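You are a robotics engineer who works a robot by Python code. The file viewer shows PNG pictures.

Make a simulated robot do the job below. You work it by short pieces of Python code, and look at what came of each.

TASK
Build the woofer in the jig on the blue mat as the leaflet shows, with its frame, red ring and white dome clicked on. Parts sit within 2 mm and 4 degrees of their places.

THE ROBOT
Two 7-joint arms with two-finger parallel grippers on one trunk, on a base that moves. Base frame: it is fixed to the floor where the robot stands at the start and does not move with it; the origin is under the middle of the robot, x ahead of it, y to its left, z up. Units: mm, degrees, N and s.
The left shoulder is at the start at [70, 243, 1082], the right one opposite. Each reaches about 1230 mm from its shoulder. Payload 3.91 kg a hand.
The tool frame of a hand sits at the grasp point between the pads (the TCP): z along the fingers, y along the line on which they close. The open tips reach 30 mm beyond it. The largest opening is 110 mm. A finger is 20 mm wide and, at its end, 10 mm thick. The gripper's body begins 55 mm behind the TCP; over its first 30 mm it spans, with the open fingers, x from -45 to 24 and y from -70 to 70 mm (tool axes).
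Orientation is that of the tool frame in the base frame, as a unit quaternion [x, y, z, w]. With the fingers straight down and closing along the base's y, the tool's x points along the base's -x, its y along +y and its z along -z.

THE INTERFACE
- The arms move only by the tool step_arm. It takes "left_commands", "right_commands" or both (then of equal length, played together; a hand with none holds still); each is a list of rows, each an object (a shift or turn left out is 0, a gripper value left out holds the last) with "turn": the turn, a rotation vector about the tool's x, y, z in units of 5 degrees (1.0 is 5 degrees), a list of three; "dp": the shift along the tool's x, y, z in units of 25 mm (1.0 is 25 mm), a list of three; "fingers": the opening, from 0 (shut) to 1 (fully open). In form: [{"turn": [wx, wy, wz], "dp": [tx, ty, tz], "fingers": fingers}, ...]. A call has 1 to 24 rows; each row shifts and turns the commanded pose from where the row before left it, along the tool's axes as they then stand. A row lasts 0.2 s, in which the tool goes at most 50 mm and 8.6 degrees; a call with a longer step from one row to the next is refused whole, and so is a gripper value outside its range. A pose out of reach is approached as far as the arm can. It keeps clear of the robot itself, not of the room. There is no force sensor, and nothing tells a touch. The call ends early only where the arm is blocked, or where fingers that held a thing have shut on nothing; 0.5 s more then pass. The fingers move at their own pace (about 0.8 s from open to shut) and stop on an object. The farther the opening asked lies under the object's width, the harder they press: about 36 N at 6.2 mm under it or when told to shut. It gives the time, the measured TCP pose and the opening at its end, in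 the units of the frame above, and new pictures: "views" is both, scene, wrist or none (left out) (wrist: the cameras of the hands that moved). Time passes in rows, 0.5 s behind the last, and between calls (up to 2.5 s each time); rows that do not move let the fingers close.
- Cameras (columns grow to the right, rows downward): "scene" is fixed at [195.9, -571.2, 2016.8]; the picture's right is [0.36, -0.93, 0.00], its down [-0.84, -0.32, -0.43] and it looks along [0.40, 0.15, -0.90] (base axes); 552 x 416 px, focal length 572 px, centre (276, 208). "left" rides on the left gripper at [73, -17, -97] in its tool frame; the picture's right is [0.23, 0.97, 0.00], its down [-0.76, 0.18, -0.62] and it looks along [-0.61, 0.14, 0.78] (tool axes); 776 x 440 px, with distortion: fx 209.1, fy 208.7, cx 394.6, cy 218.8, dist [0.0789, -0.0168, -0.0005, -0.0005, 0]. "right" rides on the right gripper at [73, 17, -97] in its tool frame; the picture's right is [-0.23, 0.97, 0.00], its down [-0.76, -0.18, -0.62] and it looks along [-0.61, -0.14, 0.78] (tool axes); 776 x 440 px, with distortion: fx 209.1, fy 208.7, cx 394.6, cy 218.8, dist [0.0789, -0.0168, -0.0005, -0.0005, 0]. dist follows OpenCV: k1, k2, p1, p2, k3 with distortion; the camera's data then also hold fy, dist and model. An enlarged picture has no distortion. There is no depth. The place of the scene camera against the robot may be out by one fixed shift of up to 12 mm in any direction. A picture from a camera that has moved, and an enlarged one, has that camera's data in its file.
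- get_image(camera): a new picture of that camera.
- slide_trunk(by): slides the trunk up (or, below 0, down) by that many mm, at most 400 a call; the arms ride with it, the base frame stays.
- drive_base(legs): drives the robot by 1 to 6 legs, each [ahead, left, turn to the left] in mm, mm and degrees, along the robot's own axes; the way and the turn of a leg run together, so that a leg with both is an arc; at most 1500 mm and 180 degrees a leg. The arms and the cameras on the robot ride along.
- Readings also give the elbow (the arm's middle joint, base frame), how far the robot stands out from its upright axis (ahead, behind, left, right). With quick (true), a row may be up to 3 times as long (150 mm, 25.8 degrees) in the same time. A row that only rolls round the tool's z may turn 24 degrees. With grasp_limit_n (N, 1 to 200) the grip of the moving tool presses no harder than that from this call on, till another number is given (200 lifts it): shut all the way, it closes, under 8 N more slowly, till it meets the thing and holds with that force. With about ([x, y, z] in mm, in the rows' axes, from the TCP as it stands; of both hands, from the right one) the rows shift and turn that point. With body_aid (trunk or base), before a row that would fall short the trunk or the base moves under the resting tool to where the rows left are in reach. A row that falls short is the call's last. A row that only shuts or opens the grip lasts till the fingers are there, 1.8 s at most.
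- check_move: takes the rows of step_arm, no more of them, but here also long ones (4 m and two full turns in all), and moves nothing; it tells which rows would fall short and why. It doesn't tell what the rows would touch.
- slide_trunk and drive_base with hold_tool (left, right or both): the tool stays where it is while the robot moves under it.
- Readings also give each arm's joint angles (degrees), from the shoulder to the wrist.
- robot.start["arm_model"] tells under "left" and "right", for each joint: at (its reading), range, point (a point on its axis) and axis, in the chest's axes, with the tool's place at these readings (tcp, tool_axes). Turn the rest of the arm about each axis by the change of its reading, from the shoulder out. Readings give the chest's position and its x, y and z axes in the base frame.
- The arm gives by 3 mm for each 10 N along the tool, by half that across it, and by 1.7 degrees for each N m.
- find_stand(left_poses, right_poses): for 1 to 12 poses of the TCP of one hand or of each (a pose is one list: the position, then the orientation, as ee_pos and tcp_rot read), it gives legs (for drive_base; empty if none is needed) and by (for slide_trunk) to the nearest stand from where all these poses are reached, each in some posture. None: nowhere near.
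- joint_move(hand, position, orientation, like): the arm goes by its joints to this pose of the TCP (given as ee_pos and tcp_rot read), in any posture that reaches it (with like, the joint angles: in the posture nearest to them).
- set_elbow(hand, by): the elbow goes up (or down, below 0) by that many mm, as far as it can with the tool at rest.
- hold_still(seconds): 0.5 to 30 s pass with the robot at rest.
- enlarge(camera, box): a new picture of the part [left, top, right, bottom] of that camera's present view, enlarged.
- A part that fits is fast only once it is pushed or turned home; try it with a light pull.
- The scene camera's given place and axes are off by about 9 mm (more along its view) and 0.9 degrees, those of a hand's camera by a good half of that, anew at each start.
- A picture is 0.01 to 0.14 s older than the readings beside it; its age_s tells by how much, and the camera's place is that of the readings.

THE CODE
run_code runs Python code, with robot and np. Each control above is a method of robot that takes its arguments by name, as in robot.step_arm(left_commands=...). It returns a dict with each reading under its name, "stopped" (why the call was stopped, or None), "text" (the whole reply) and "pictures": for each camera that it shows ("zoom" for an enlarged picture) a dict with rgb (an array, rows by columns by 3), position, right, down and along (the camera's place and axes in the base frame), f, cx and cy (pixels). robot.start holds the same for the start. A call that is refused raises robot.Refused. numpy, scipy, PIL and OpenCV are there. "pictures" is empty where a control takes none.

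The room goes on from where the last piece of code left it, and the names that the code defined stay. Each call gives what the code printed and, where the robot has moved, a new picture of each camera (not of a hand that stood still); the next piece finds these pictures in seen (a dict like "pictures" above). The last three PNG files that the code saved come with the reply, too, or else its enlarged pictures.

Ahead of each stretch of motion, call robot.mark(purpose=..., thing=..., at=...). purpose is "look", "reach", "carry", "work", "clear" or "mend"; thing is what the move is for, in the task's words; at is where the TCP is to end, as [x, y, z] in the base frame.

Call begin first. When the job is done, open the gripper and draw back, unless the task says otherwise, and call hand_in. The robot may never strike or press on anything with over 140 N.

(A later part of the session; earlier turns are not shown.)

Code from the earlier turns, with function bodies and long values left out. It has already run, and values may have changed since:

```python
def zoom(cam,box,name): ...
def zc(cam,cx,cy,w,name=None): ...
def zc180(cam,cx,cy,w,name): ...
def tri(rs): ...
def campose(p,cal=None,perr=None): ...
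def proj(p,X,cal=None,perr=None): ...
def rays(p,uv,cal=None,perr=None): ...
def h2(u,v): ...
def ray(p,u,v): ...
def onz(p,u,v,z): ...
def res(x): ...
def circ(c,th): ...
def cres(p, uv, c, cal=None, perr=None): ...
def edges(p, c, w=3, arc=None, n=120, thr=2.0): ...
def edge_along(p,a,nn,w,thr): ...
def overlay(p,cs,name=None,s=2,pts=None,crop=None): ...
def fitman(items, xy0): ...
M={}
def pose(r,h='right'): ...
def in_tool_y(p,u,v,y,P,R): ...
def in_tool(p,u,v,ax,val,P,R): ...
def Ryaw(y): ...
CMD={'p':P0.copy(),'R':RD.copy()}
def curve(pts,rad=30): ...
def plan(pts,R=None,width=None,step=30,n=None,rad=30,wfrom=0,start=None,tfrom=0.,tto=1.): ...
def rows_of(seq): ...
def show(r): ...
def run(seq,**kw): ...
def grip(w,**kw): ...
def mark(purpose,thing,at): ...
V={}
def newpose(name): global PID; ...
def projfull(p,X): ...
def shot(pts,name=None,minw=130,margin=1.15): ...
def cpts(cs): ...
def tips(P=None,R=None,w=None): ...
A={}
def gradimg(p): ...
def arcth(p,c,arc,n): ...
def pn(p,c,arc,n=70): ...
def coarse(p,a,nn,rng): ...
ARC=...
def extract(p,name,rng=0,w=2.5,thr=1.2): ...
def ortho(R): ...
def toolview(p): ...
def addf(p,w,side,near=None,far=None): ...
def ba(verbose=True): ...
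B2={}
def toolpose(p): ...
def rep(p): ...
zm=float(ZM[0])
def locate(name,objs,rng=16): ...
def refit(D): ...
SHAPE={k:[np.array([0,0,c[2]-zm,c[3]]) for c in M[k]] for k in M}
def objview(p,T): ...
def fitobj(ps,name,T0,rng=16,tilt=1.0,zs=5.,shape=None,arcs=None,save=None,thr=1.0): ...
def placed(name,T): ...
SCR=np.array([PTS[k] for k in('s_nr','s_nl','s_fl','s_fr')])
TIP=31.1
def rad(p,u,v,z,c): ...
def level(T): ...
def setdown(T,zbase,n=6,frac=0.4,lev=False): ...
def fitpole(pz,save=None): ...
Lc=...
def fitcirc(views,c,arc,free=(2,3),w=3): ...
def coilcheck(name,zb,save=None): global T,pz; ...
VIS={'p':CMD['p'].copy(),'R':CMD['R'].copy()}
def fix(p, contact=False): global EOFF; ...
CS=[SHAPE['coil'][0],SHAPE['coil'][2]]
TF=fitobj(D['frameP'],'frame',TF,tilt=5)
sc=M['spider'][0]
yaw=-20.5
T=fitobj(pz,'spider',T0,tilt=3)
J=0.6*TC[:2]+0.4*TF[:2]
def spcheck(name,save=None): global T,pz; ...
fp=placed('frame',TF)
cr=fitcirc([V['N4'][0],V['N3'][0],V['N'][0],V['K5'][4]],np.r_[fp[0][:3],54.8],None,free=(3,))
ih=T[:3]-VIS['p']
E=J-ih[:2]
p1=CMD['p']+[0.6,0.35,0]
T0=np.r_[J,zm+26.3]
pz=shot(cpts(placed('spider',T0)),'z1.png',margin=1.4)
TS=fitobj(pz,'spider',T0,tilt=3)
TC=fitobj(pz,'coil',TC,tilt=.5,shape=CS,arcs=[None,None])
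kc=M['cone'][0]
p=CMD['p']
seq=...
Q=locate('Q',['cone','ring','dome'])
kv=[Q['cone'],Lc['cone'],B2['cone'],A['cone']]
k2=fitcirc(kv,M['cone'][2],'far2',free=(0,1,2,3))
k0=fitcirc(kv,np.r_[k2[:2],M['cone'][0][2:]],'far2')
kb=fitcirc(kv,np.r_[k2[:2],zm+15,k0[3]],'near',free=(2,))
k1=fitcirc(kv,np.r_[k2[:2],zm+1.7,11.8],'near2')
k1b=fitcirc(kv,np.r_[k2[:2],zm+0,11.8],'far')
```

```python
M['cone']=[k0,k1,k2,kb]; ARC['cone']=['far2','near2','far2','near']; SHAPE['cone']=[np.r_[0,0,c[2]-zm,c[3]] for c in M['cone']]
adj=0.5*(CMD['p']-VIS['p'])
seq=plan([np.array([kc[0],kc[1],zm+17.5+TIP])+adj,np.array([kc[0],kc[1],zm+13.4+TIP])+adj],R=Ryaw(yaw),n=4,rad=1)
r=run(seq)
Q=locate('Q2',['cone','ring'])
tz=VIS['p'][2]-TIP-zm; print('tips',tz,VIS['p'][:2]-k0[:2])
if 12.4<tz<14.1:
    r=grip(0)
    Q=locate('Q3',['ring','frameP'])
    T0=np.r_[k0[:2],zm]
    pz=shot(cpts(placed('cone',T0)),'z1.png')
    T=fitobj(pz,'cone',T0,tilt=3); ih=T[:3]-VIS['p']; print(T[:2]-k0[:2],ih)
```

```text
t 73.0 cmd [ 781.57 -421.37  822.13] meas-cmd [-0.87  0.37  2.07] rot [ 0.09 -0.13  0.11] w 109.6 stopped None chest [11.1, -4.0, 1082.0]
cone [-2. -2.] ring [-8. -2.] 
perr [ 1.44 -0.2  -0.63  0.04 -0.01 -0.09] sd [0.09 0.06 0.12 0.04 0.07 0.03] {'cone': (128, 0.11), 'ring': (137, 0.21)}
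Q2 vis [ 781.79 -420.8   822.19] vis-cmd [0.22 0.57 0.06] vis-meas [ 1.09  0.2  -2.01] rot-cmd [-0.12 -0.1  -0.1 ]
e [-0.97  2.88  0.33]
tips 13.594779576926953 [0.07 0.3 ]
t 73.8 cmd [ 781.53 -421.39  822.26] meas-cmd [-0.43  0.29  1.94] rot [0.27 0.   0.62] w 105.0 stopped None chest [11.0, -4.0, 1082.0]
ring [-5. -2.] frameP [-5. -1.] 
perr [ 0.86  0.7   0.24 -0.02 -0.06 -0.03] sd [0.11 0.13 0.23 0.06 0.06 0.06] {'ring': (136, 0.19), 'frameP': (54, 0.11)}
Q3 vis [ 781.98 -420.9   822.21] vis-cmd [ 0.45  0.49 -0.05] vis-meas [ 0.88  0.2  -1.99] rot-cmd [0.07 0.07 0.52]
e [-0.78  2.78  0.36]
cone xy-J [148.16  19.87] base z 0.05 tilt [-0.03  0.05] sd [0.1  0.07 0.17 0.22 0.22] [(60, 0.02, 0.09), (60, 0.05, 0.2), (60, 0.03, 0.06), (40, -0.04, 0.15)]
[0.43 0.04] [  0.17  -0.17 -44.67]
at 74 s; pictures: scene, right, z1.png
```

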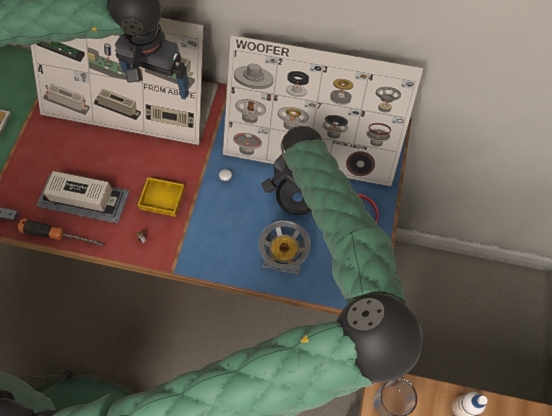

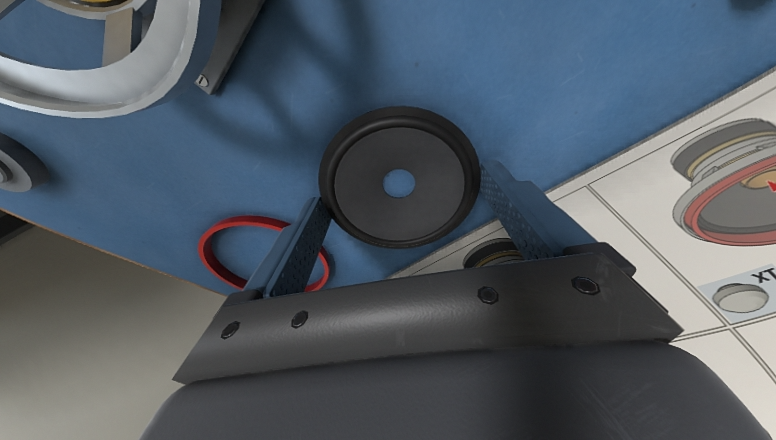

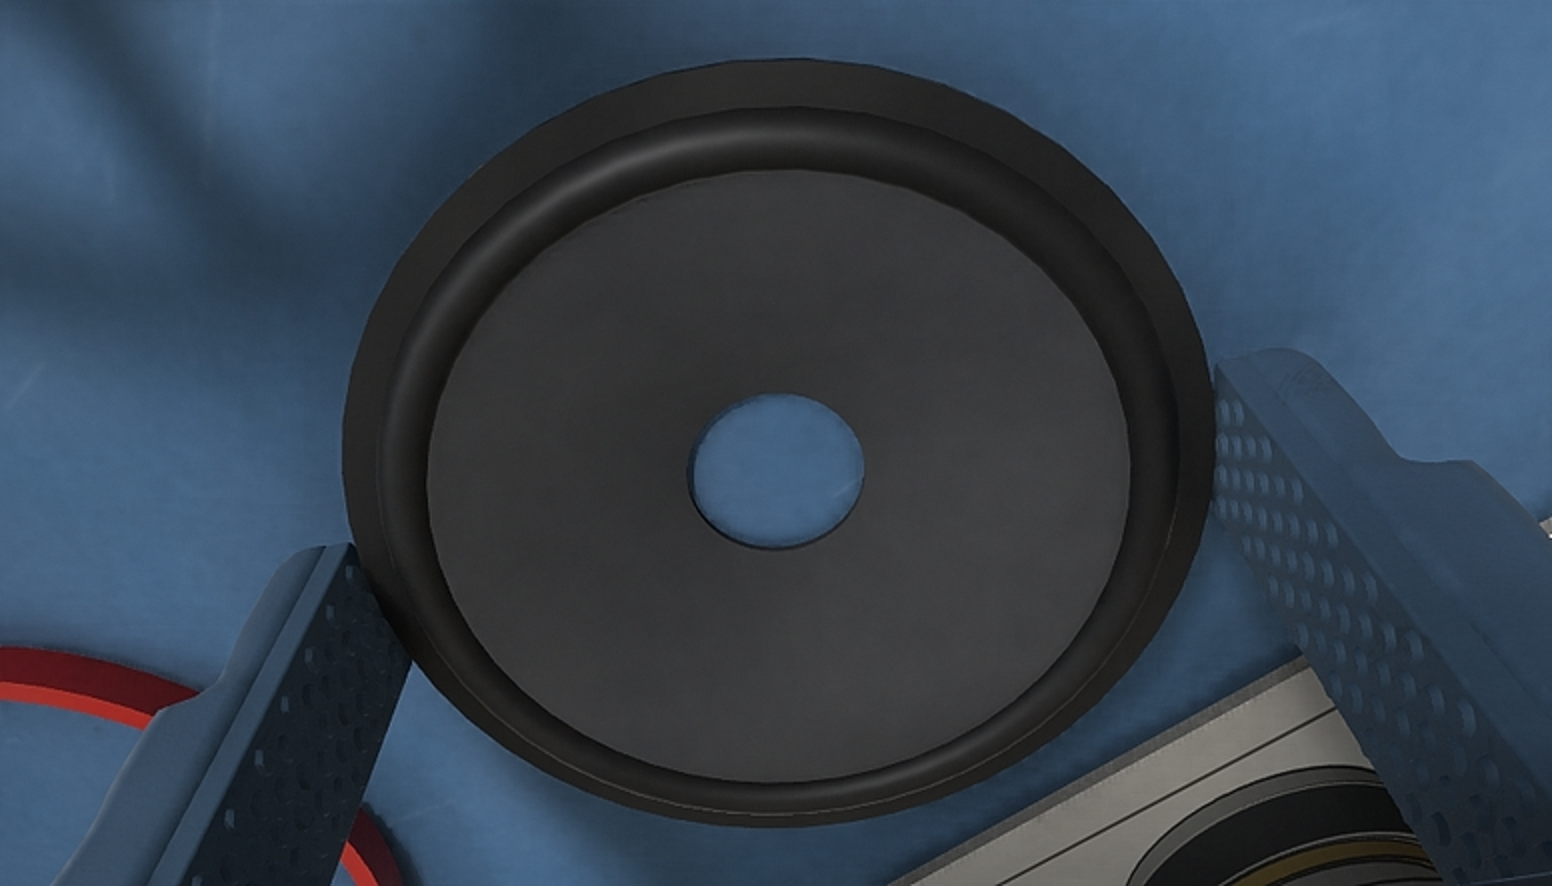

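```python
del M['cone']
J=0.5*TC[:2]+0.5*TF[:2]; E=J-ih[:2]; p=CMD['p']; zr=TF[2]+39.17
mark('carry','black cone',[E[0],E[1],zr+.4+TIP])
seq=plan([[p[0],p[1],p[2]+80],[E[0],E[1],p[2]+80],[E[0],E[1],zr+6+TIP]],step=15,rad=25)
r=run(seq+seq[-1:])
def conecheck(name,save=None):
    global T,pz
    D=locate(name,['frameP','dome','ring'])
    T0=VIS['p']+ih
    pz=shot(cpts(placed('cone',T0)+M['frameP'][:1]),save)
    T=fitobj(pz,'cone',T0,tilt=3); print('in hand',T[:3]-VIS['p'],'vs coil',T[:2]-TC[:2],'vs frame',T[:2]-TF[:2],'tips over rim',VIS['p'][2]-TIP-zr)
    print((proj(pz,SCR[1:2])+.5)*2-.5); return D
D=conecheck('R','z1.png')
ps=shot(cpts([np.r_[sc[:2],zm+5,22]]),'z2.png')
```

```text
t 77.4 cmd [ 633.9  -440.77  878.94] meas-cmd [-1.9  -0.73  1.56] rot [ 0.25 -0.03  0.41] w 105.0 stopped None chest [10.1, -4.7, 1081.4]
frameP [-4. 14.] dome [-12.  -4.] ring [-3. -4.] 
perr [ 0.46  0.74  0.96  0.   -0.05 -0.03] sd [0.07 0.08 0.15 0.02 0.05 0.02] {'frameP': (173, 0.57), 'dome': (58, 0.1), 'ring': (99, 0.2)}
R vis [ 633.08 -441.84  879.7 ] vis-cmd [-0.82 -1.07  0.76] vis-meas [ 1.08 -0.34 -0.8 ] rot-cmd [ 0.11 -0.03  0.25]
e [-1.97  1.18  1.17]
cone xy-J [-0.78 -1.01] base z 57.51 tilt [ 0.09 -0.05] sd [0.11 0.07 0.18 0.24 0.24] [(60, 0.05, 0.09), (60, 0.09, 0.11), (60, 0.01, 0.06), (40, -0.09, 0.22)]
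in hand [  0.2   -0.1  -44.69] vs coil [-0.58 -0.91] vs frame [-0.98 -1.11] tips over rim 6.758062950988233
[[790.82  22.04]]
at 77 s; pictures: scene, right, z1.png, z2.png
```

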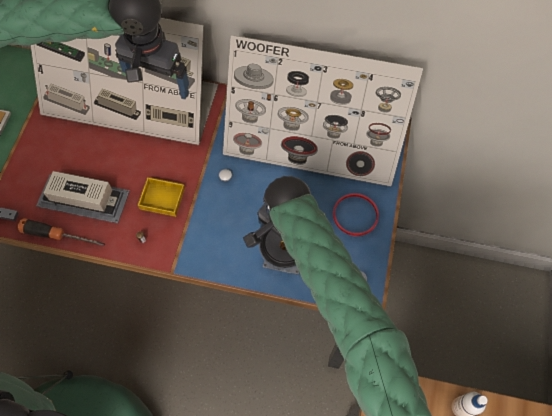

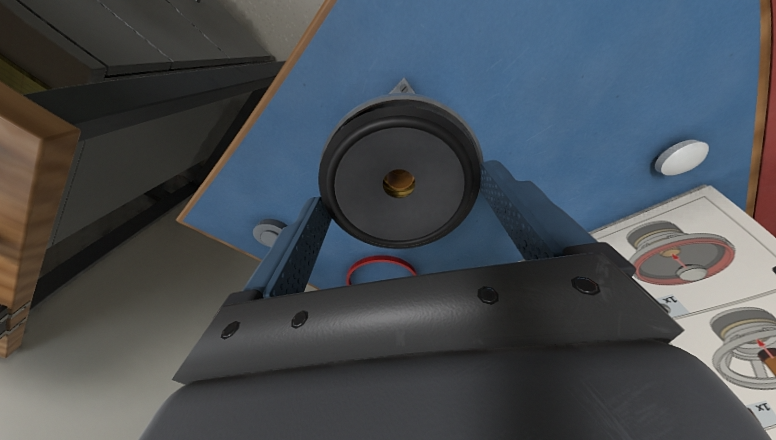

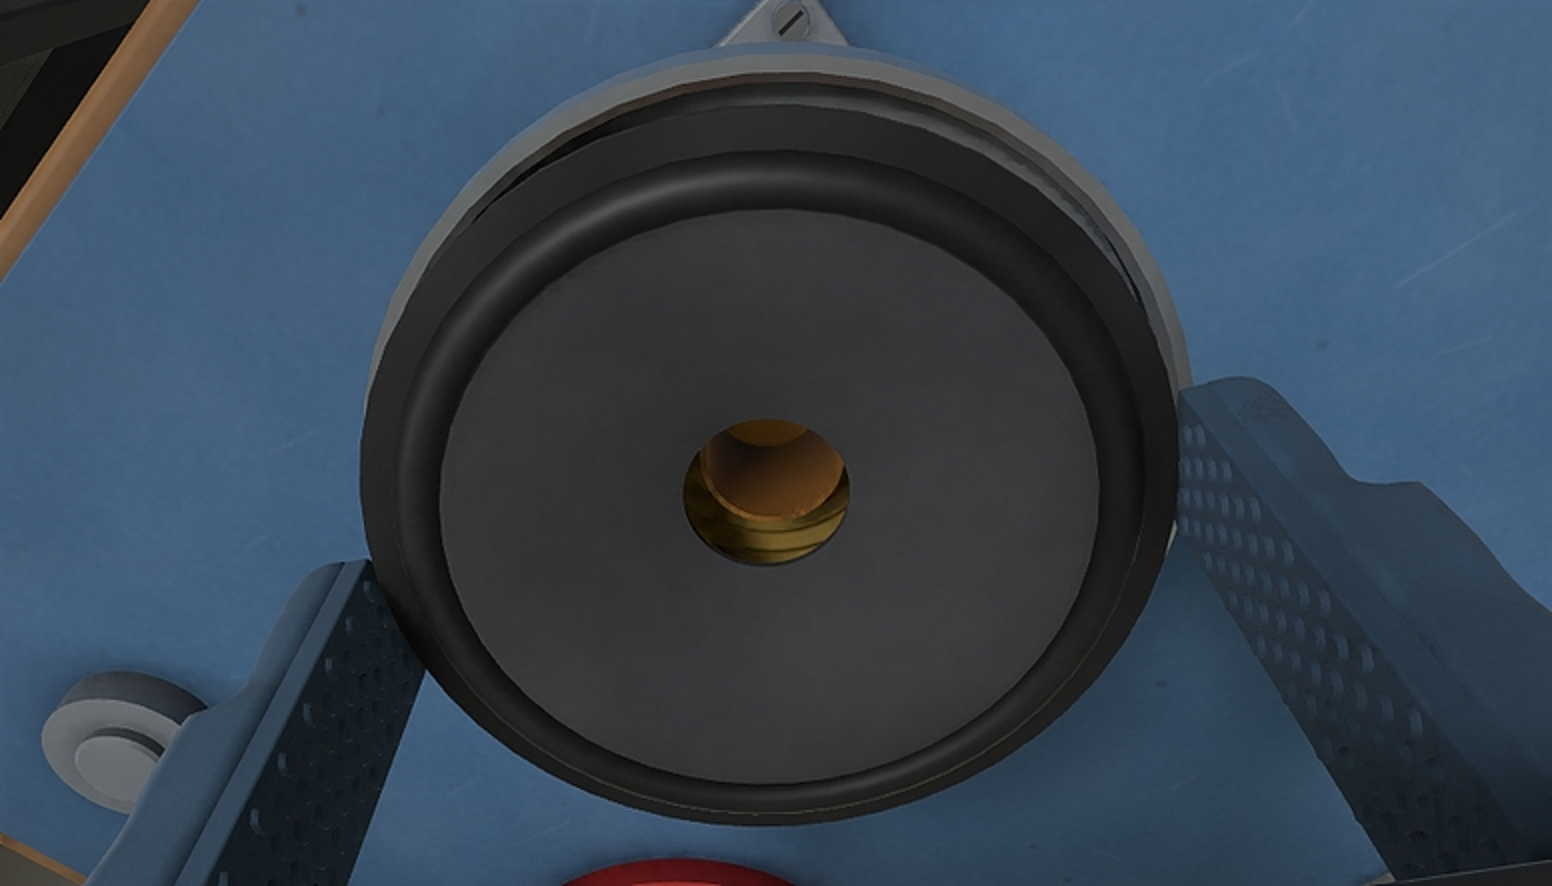

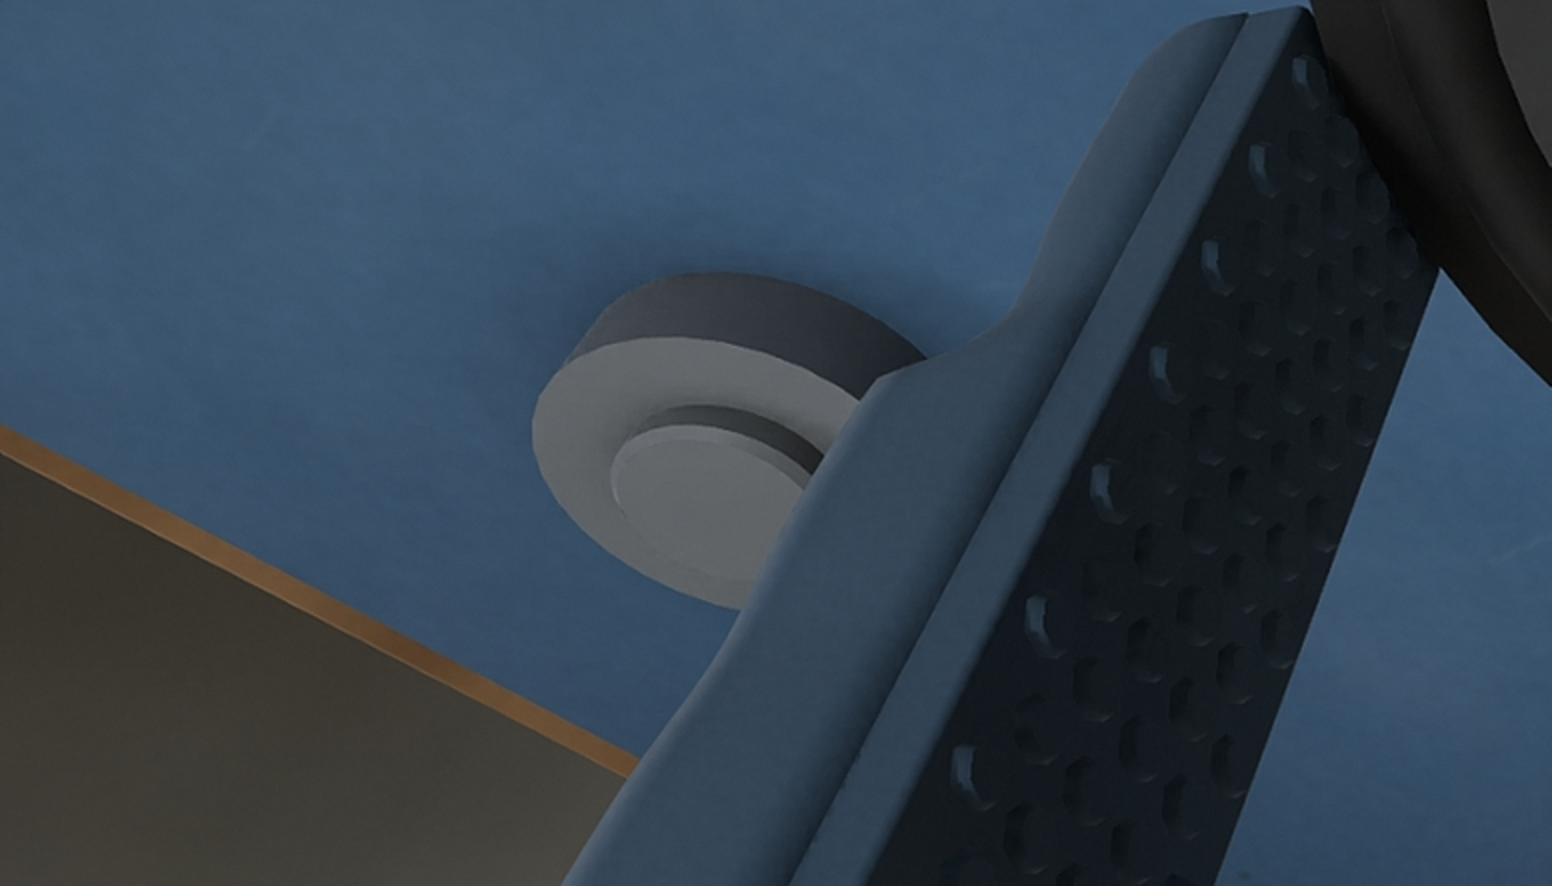

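```python
M['frameP']=placed('frame2',TF)[:3]; ARC['frameP']=['near','near','near']
E=J-ih[:2]
seq=plan([[E[0],E[1],zr+3+TIP],[E[0],E[1],zr+.4+TIP]],R=Ryaw(yaw),n=4,rad=1)
r=run(seq); D=conecheck('R2','z1.png')
```

```text
t 78.6 cmd [ 633.9  -440.77  873.34] meas-cmd [0.1  0.07 1.36] rot [-0.27 -0.18 -0.01] w 105.0 stopped None chest [10.1, -4.7, 1081.4]
frameP [4. 0.] dome [14.  0.] ring [4. 3.] 
perr [-0.37 -0.7  -0.99 -0.01 -0.02 -0.06] sd [0.07 0.09 0.18 0.02 0.06 0.02] {'frameP': (69, 0.28), 'dome': (58, 0.09), 'ring': (96, 0.24)}
R2 vis [ 633.83 -440.5   873.79] vis-cmd [-0.06  0.27  0.46] vis-meas [-0.17  0.2  -0.91] rot-cmd [-0.34 -0.15 -0.1 ]
e [-1.69  1.88  1.19]
cone xy-J [0.03 0.01] base z 51.66 tilt [-0.3 -0.1] sd [0.11 0.08 0.19 0.25 0.25] [(60, -0.01, 0.12), (60, 0.1, 0.14), (60, 0.03, 0.07), (38, -0.07, 0.31)]
in hand [  0.27  -0.43 -44.64] vs coil [0.23 0.1 ] vs frame [-0.17 -0.09] tips over rim 0.855183232010063
[[788.9   14.89]]
at 79 s; pictures: scene, right, z1.png
```

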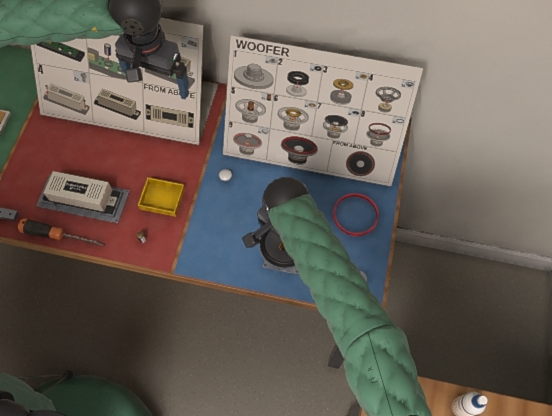

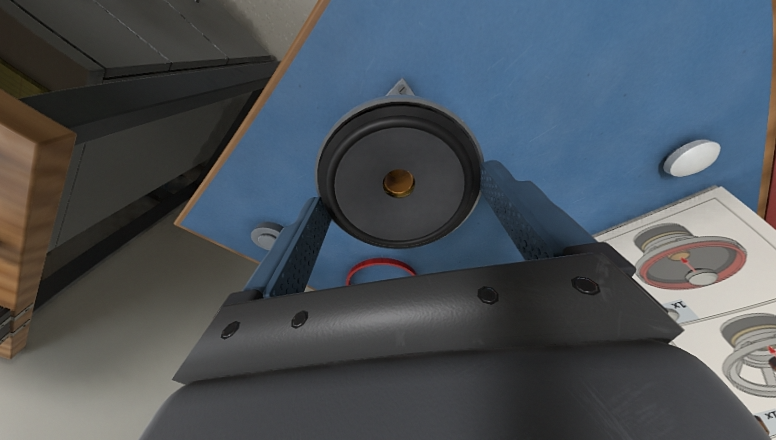

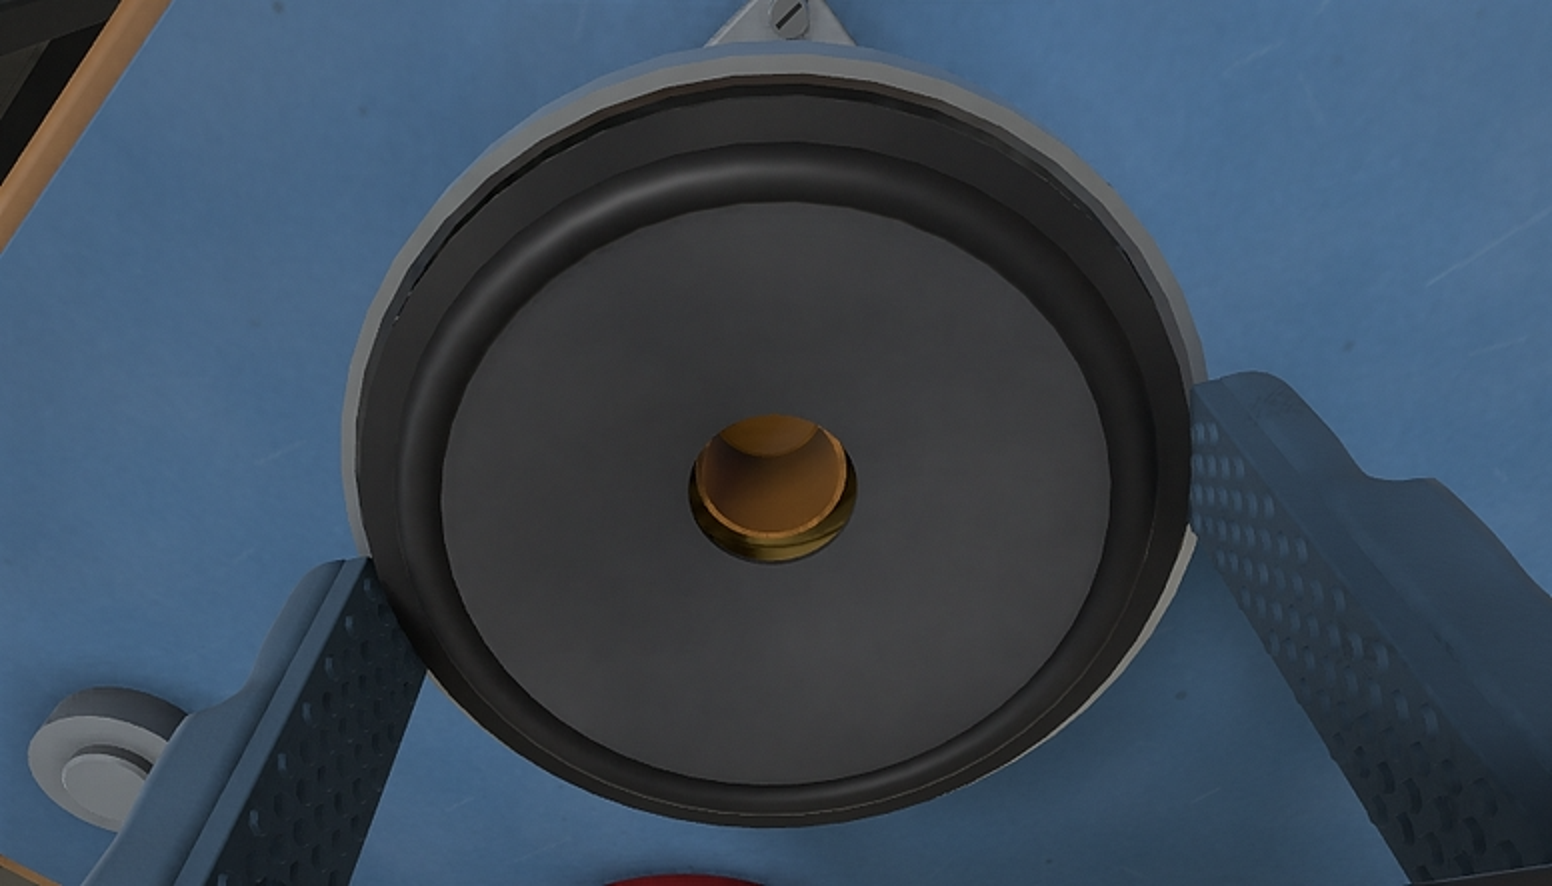

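```python
mark('clear','black cone',CMD['p']); r=grip(110)
ARC['frameP']=[None,'near',None]
D=locate('R3',['frameP','dome','ring'])
T0=np.r_[J,zm+43.4]
TK=fitobj(D['frameP'],'cone',T0,tilt=3,shape=SHAPE['cone'][:3],arcs=['far','near2','far2'],save='z2.png'); print('vs frame',TK[:2]-TF[:2])
pz=shot(cpts(M['coilP']),'z1.png')
TC=fitobj(pz,'coil',TC,tilt=.5,shape=CS,arcs=[None,None])
```

```text
t 79.2 cmd [ 634.01 -440.49  873.35] meas-cmd [0.29 0.09 2.75] rot [-0.11 -0.01  0.03] w 109.7 stopped None chest [10.1, -4.6, 1081.4]
frameP [ 2. -1.] dome [ 1. -6.] ring [ 2. -2.] 
perr [-0.1  -0.6   0.31  0.06 -0.1  -0.04] sd [0.06 0.07 0.11 0.02 0.04 0.02] {'frameP': (162, 0.21), 'dome': (58, 0.12), 'ring': (94, 0.24)}
R3 vis [ 634.64 -440.35  873.91] vis-cmd [0.63 0.13 0.56] vis-meas [ 0.34  0.05 -2.19] rot-cmd [-0.15 -0.08 -0.06]
e [-0.88  2.02  1.31]
cone xy-J [ 3.14 -2.3 ] base z 43.08 tilt [-0.69  0.06] sd [0.3  0.2  0.55 0.61 0.61] [(37, -0.18, 0.34), (59, 0.25, 0.75), (58, 0.15, 0.84)]
vs frame [ 2.94 -2.4 ]
coil xy-J [ 0.03 -0.34] base z 17.06 tilt [-0.02 -0.06] sd [0.28 0.22 0.29 0.33 0.33] [(120, 0.03, 0.09), (120, -0.0, 0.06)]
at 79 s; pictures: scene, right, z2.png, z1.png
```

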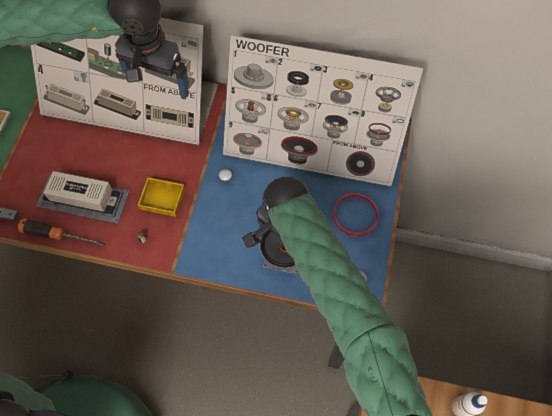

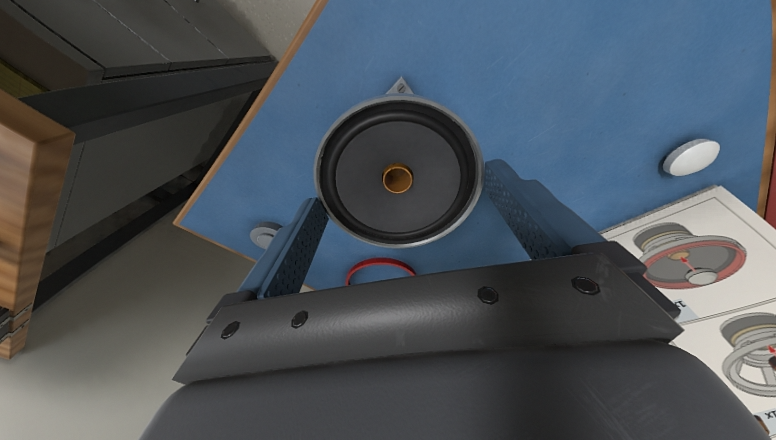

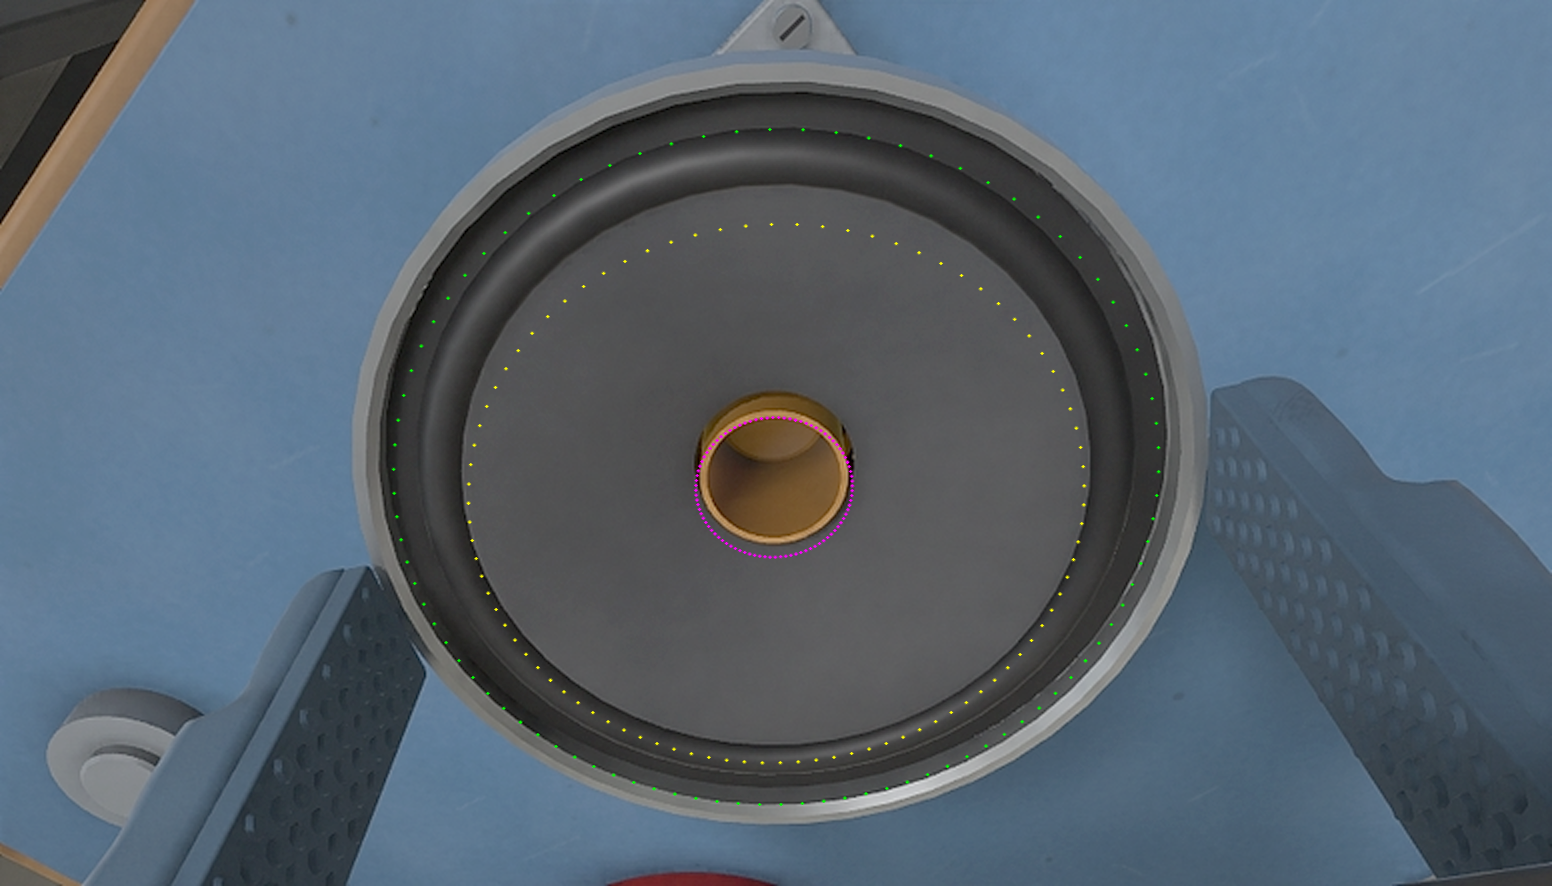

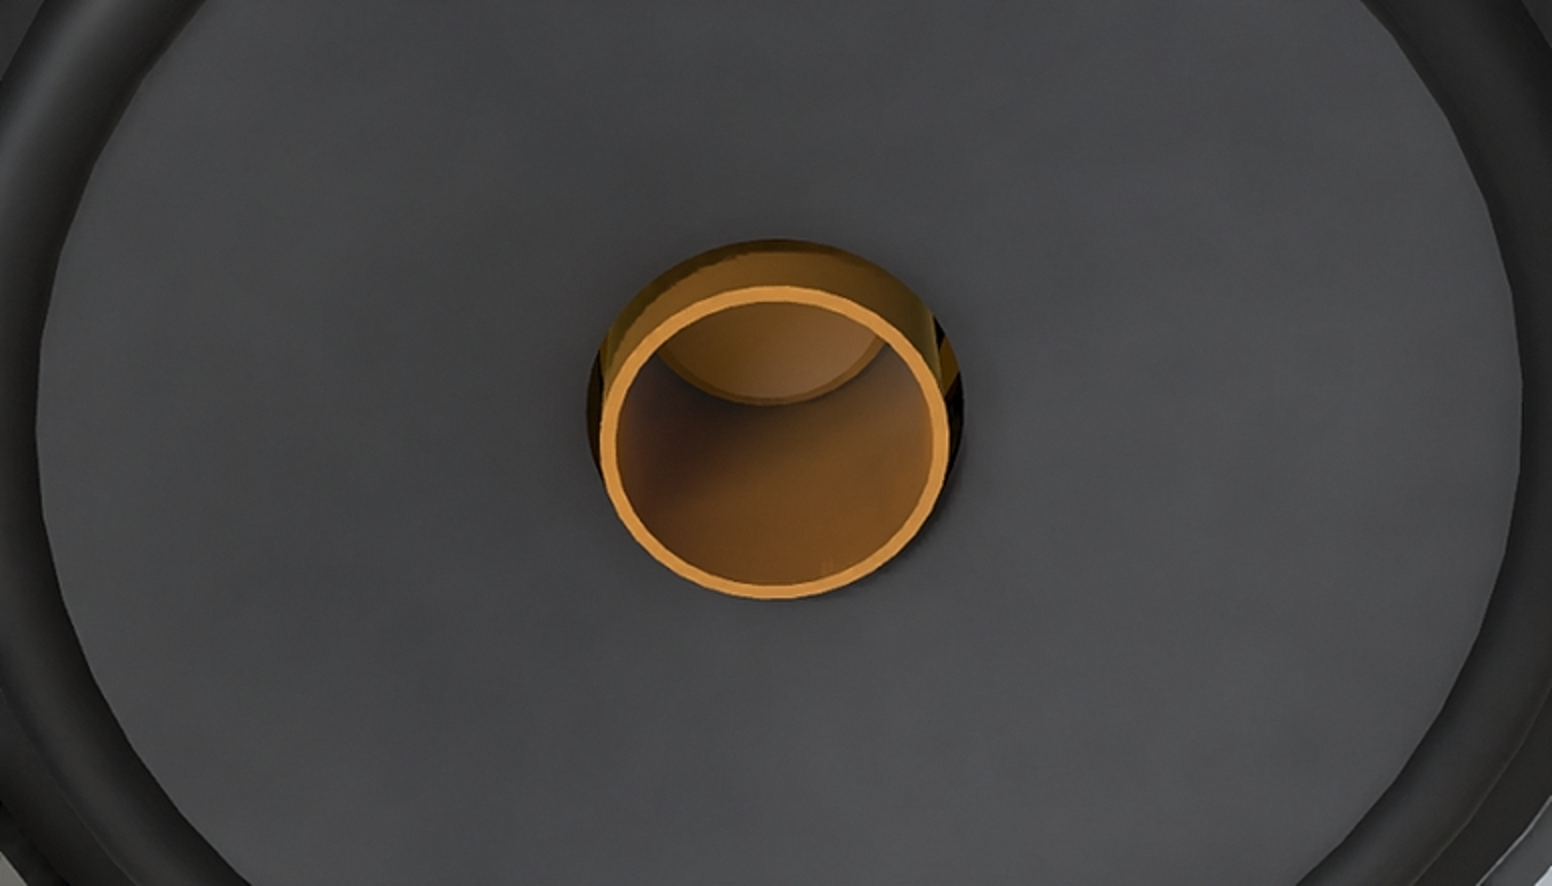

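```python
KS=SHAPE['cone'][1:3]; KA=['near2',None]
TK=fitobj([D['frameP'],pz],'cone',T0,tilt=3,shape=KS,arcs=KA,rng=4,save='z2.png'); print('vs frame',TK[:2]-TF[:2],'flange underside',TK[2]+14.87-zm,'frame flange',TF[2]+33.15-zm)
```

```text
cone xy-J [-0.45  0.05] base z 43.26 tilt [-0.17 -0.3 ] sd [0.06 0.04 0.1  0.19 0.2 ] [(60, 0.33, 0.33), (120, -0.05, 0.1), (60, -0.1, 0.11), (55, 0.12, 0.22)]
vs frame [-0.65 -0.04] flange underside 58.130276445767436 frame flange 58.323211770877606
at 79 s; pictures: z2.png
```

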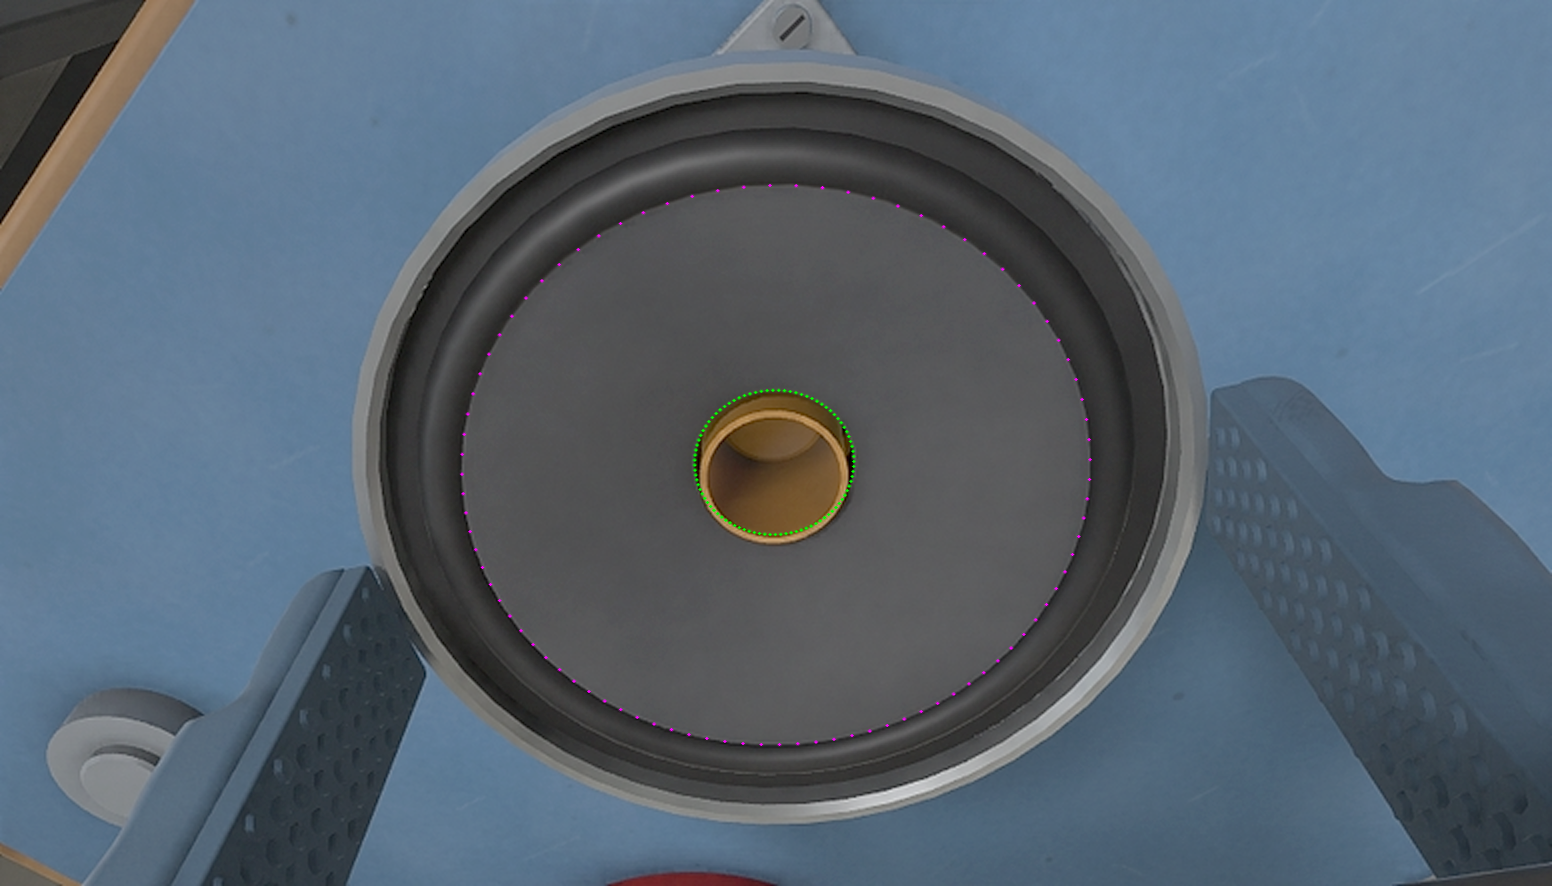

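```python
M['coilP']=[c+np.r_[TC[:3],0] for c in CS]; M['coneP']=[c+np.r_[TK[:3],0] for c in KS]; ARC['coneP']=KA
rc=M['ring'][0]; p=CMD['p']
mark('reach','red ring',[rc[0],rc[1],zm+5.3+TIP])
u=(rc[:2]-p[:2])/np.linalg.norm(rc[:2]-p[:2])
seq=plan([[p[0],p[1],zm+82+TIP],np.r_[rc[:2]-u*75,zm+80+TIP],[rc[0],rc[1],zm+40+TIP],[rc[0],rc[1],zm+12.5+TIP]],R=Ryaw(yaw),step=18,rad=25)
r=run(seq+seq[-1:])
U=locate('U',['ring'])
rv=[U['ring'],Lc['ring'],B2['ring'],Q['ring']]
r0=fitcirc(rv,M['ring'][0],None); r1=fitcirc(rv,M['ring'][1],None); r2=fitcirc(rv,M['ring'][2],'near'); r3=fitcirc(rv,np.r_[rc[:2],zm,49.7],'far')
overlay(U['ring'],[r0,r1,r2,r3],'z1.png'); print(VIS['p'][:2]-rc[:2])
```

```text
t 82.5 cmd [ 786.45 -566.22  821.1 ] meas-cmd [-1.15  0.22  1.2 ] rot [0.04 0.23 0.11] w 109.7 stopped None chest [10.4, -4.3, 1080.3]
ring [-2.  0.] 
perr [ 0.99 -0.33 -1.12  0.02  0.01 -0.  ] sd [0.08 0.09 0.12 0.09 0.09 0.1 ] {'ring': (163, 0.13)}
U vis [ 786.67 -566.11  819.98] vis-cmd [ 0.22  0.11 -1.11] vis-meas [ 1.37 -0.11 -2.32] rot-cmd [-0.08  0.26 -0.  ]
e [-0.97  2.06 -0.32]
z 8.97 r 53.32 [ 786.45 -566.22] 460 0.1
z 8.97 r 49.73 [ 786.45 -566.22] 466 0.09
z 0.84 r 53.29 [ 786.45 -566.22] 151 0.34
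z -0.11 r 49.82 [ 786.45 -566.22] 150 0.07
[0.22 0.11]
at 83 s; pictures: scene, right, z1.png
```

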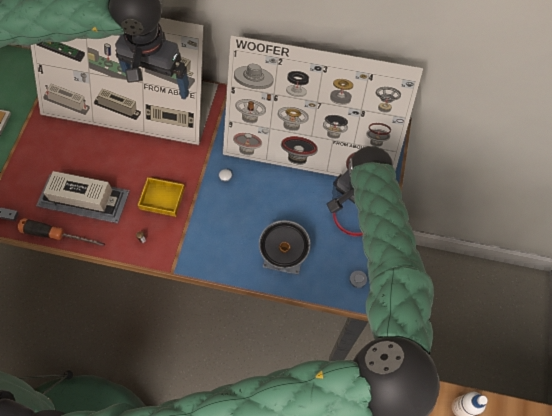

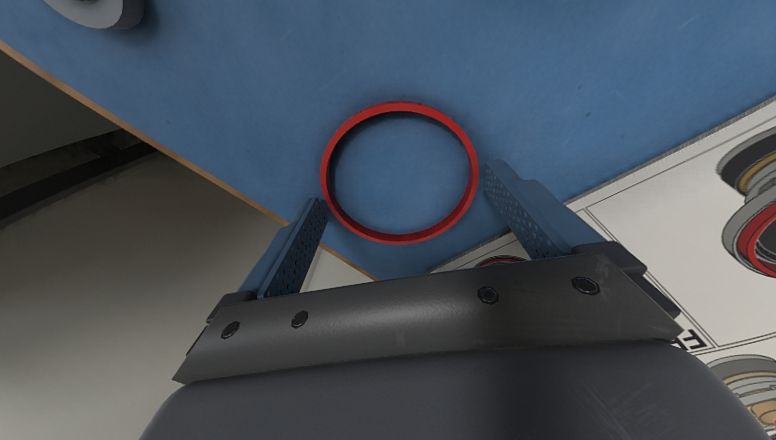

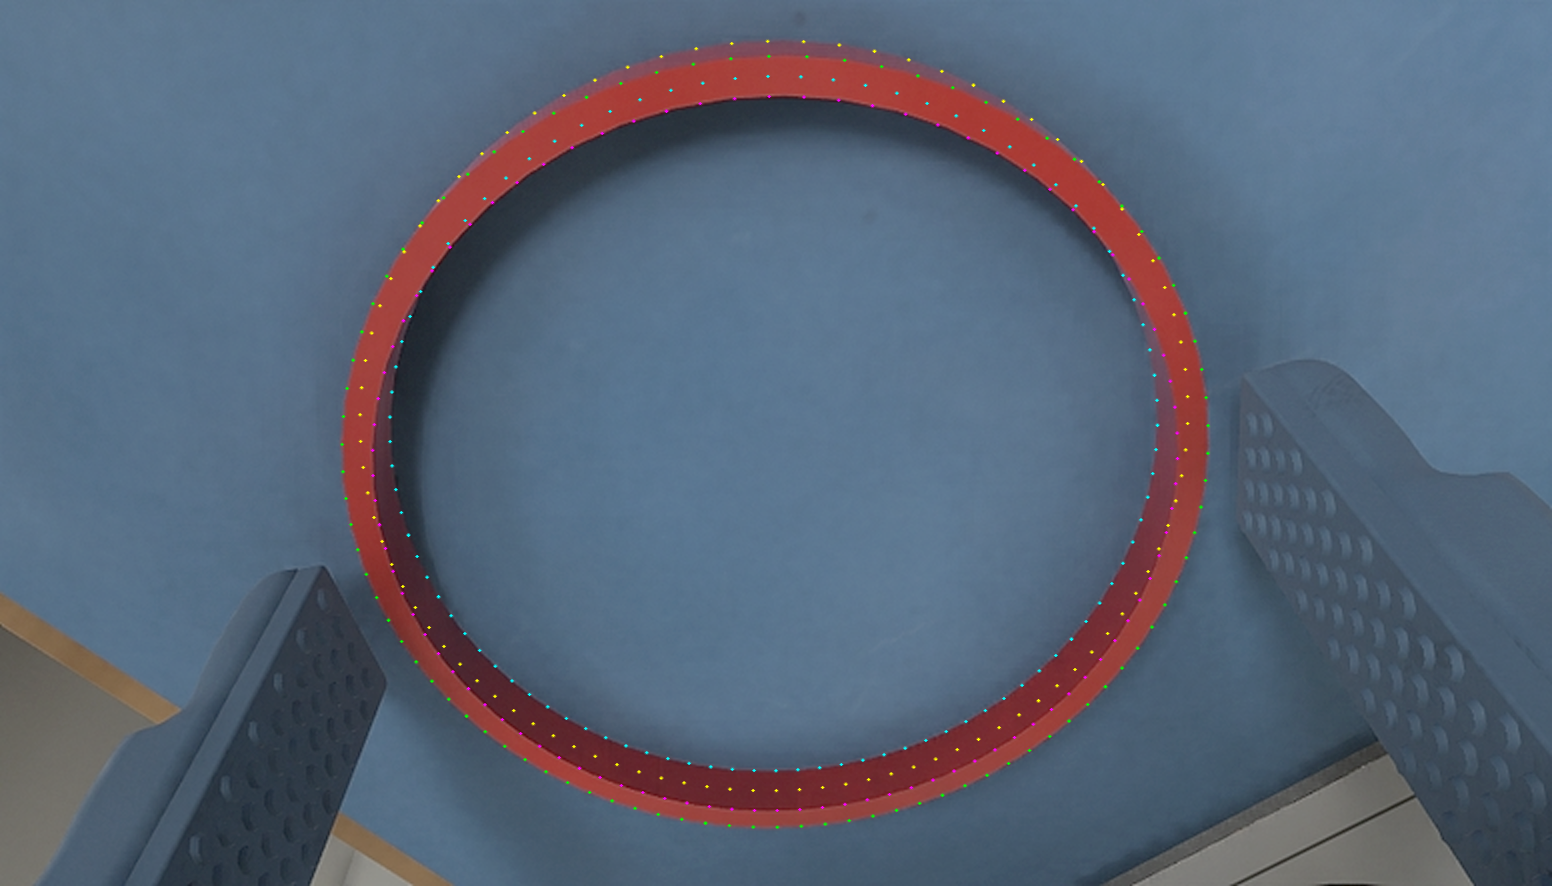

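```python
M['ring']=[r0,r1,r2,r3]; ARC['ring']=[None,None,'near','far']; SHAPE['ring']=[np.r_[0,0,c[2]-zm,c[3]] for c in M['ring']]
adj=0.5*(CMD['p']-VIS['p'])
seq=plan([np.array([rc[0],rc[1],zm+5.5+TIP])+adj],R=Ryaw(yaw),n=3)
r=run(seq)
U=locate('U2',['ring'])
tz=VIS['p'][2]-TIP-zm; print('tips',tz,VIS['p'][:2]-rc[:2])
if 4.9<tz<6.6:
    r=grip(0,grasp_limit_n=30)
    U=locate('U3',['ring']); ih=np.r_[rc[:2],zm]-VIS['p']; print(ih)
    overlay(U['ring'],M['ring'],'z1.png')
```

```text
t 83.4 cmd [ 786.32 -566.27  814.33] meas-cmd [-0.82 -0.43 -0.33] rot [0.04 0.23 0.11] w 109.7 stopped None chest [10.4, -4.2, 1080.3]
ring [-5. -4.] 
perr [ 1.61  0.4   0.    0.02 -0.01 -0.  ] sd [0.07 0.08 0.11 0.09 0.09 0.1 ] {'ring': (186, 0.09)}
U2 vis [ 786.19 -566.28  813.69] vis-cmd [-0.13 -0.   -0.63] vis-meas [ 0.69  0.42 -0.31] rot-cmd [-0.08  0.34  0.09]
e [-1.36  1.96 -0.49]
tips 5.097633363277623 [-0.26 -0.05]
t 84.1 cmd [ 786.17 -566.31  814.26] meas-cmd [-0.17 -0.49  0.04] rot [0.21 0.18 0.07] w 105.1 stopped None chest [10.4, -4.2, 1080.3]
ring [-2.  0.] 
perr [ 1.05  0.03 -0.97 -0.01 -0.02 -0.  ] sd [0.07 0.08 0.11 0.09 0.09 0.1 ] {'ring': (186, 0.1)}
U3 vis [ 786.54 -566.13  813.97] vis-cmd [ 0.38  0.19 -0.29] vis-meas [ 0.54  0.67 -0.33] rot-cmd [0.08 0.23 0.02]
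e [-1.01  2.11 -0.21]
[ -0.09  -0.1  -36.47]
at 84 s; pictures: scene, right, z1.png
```

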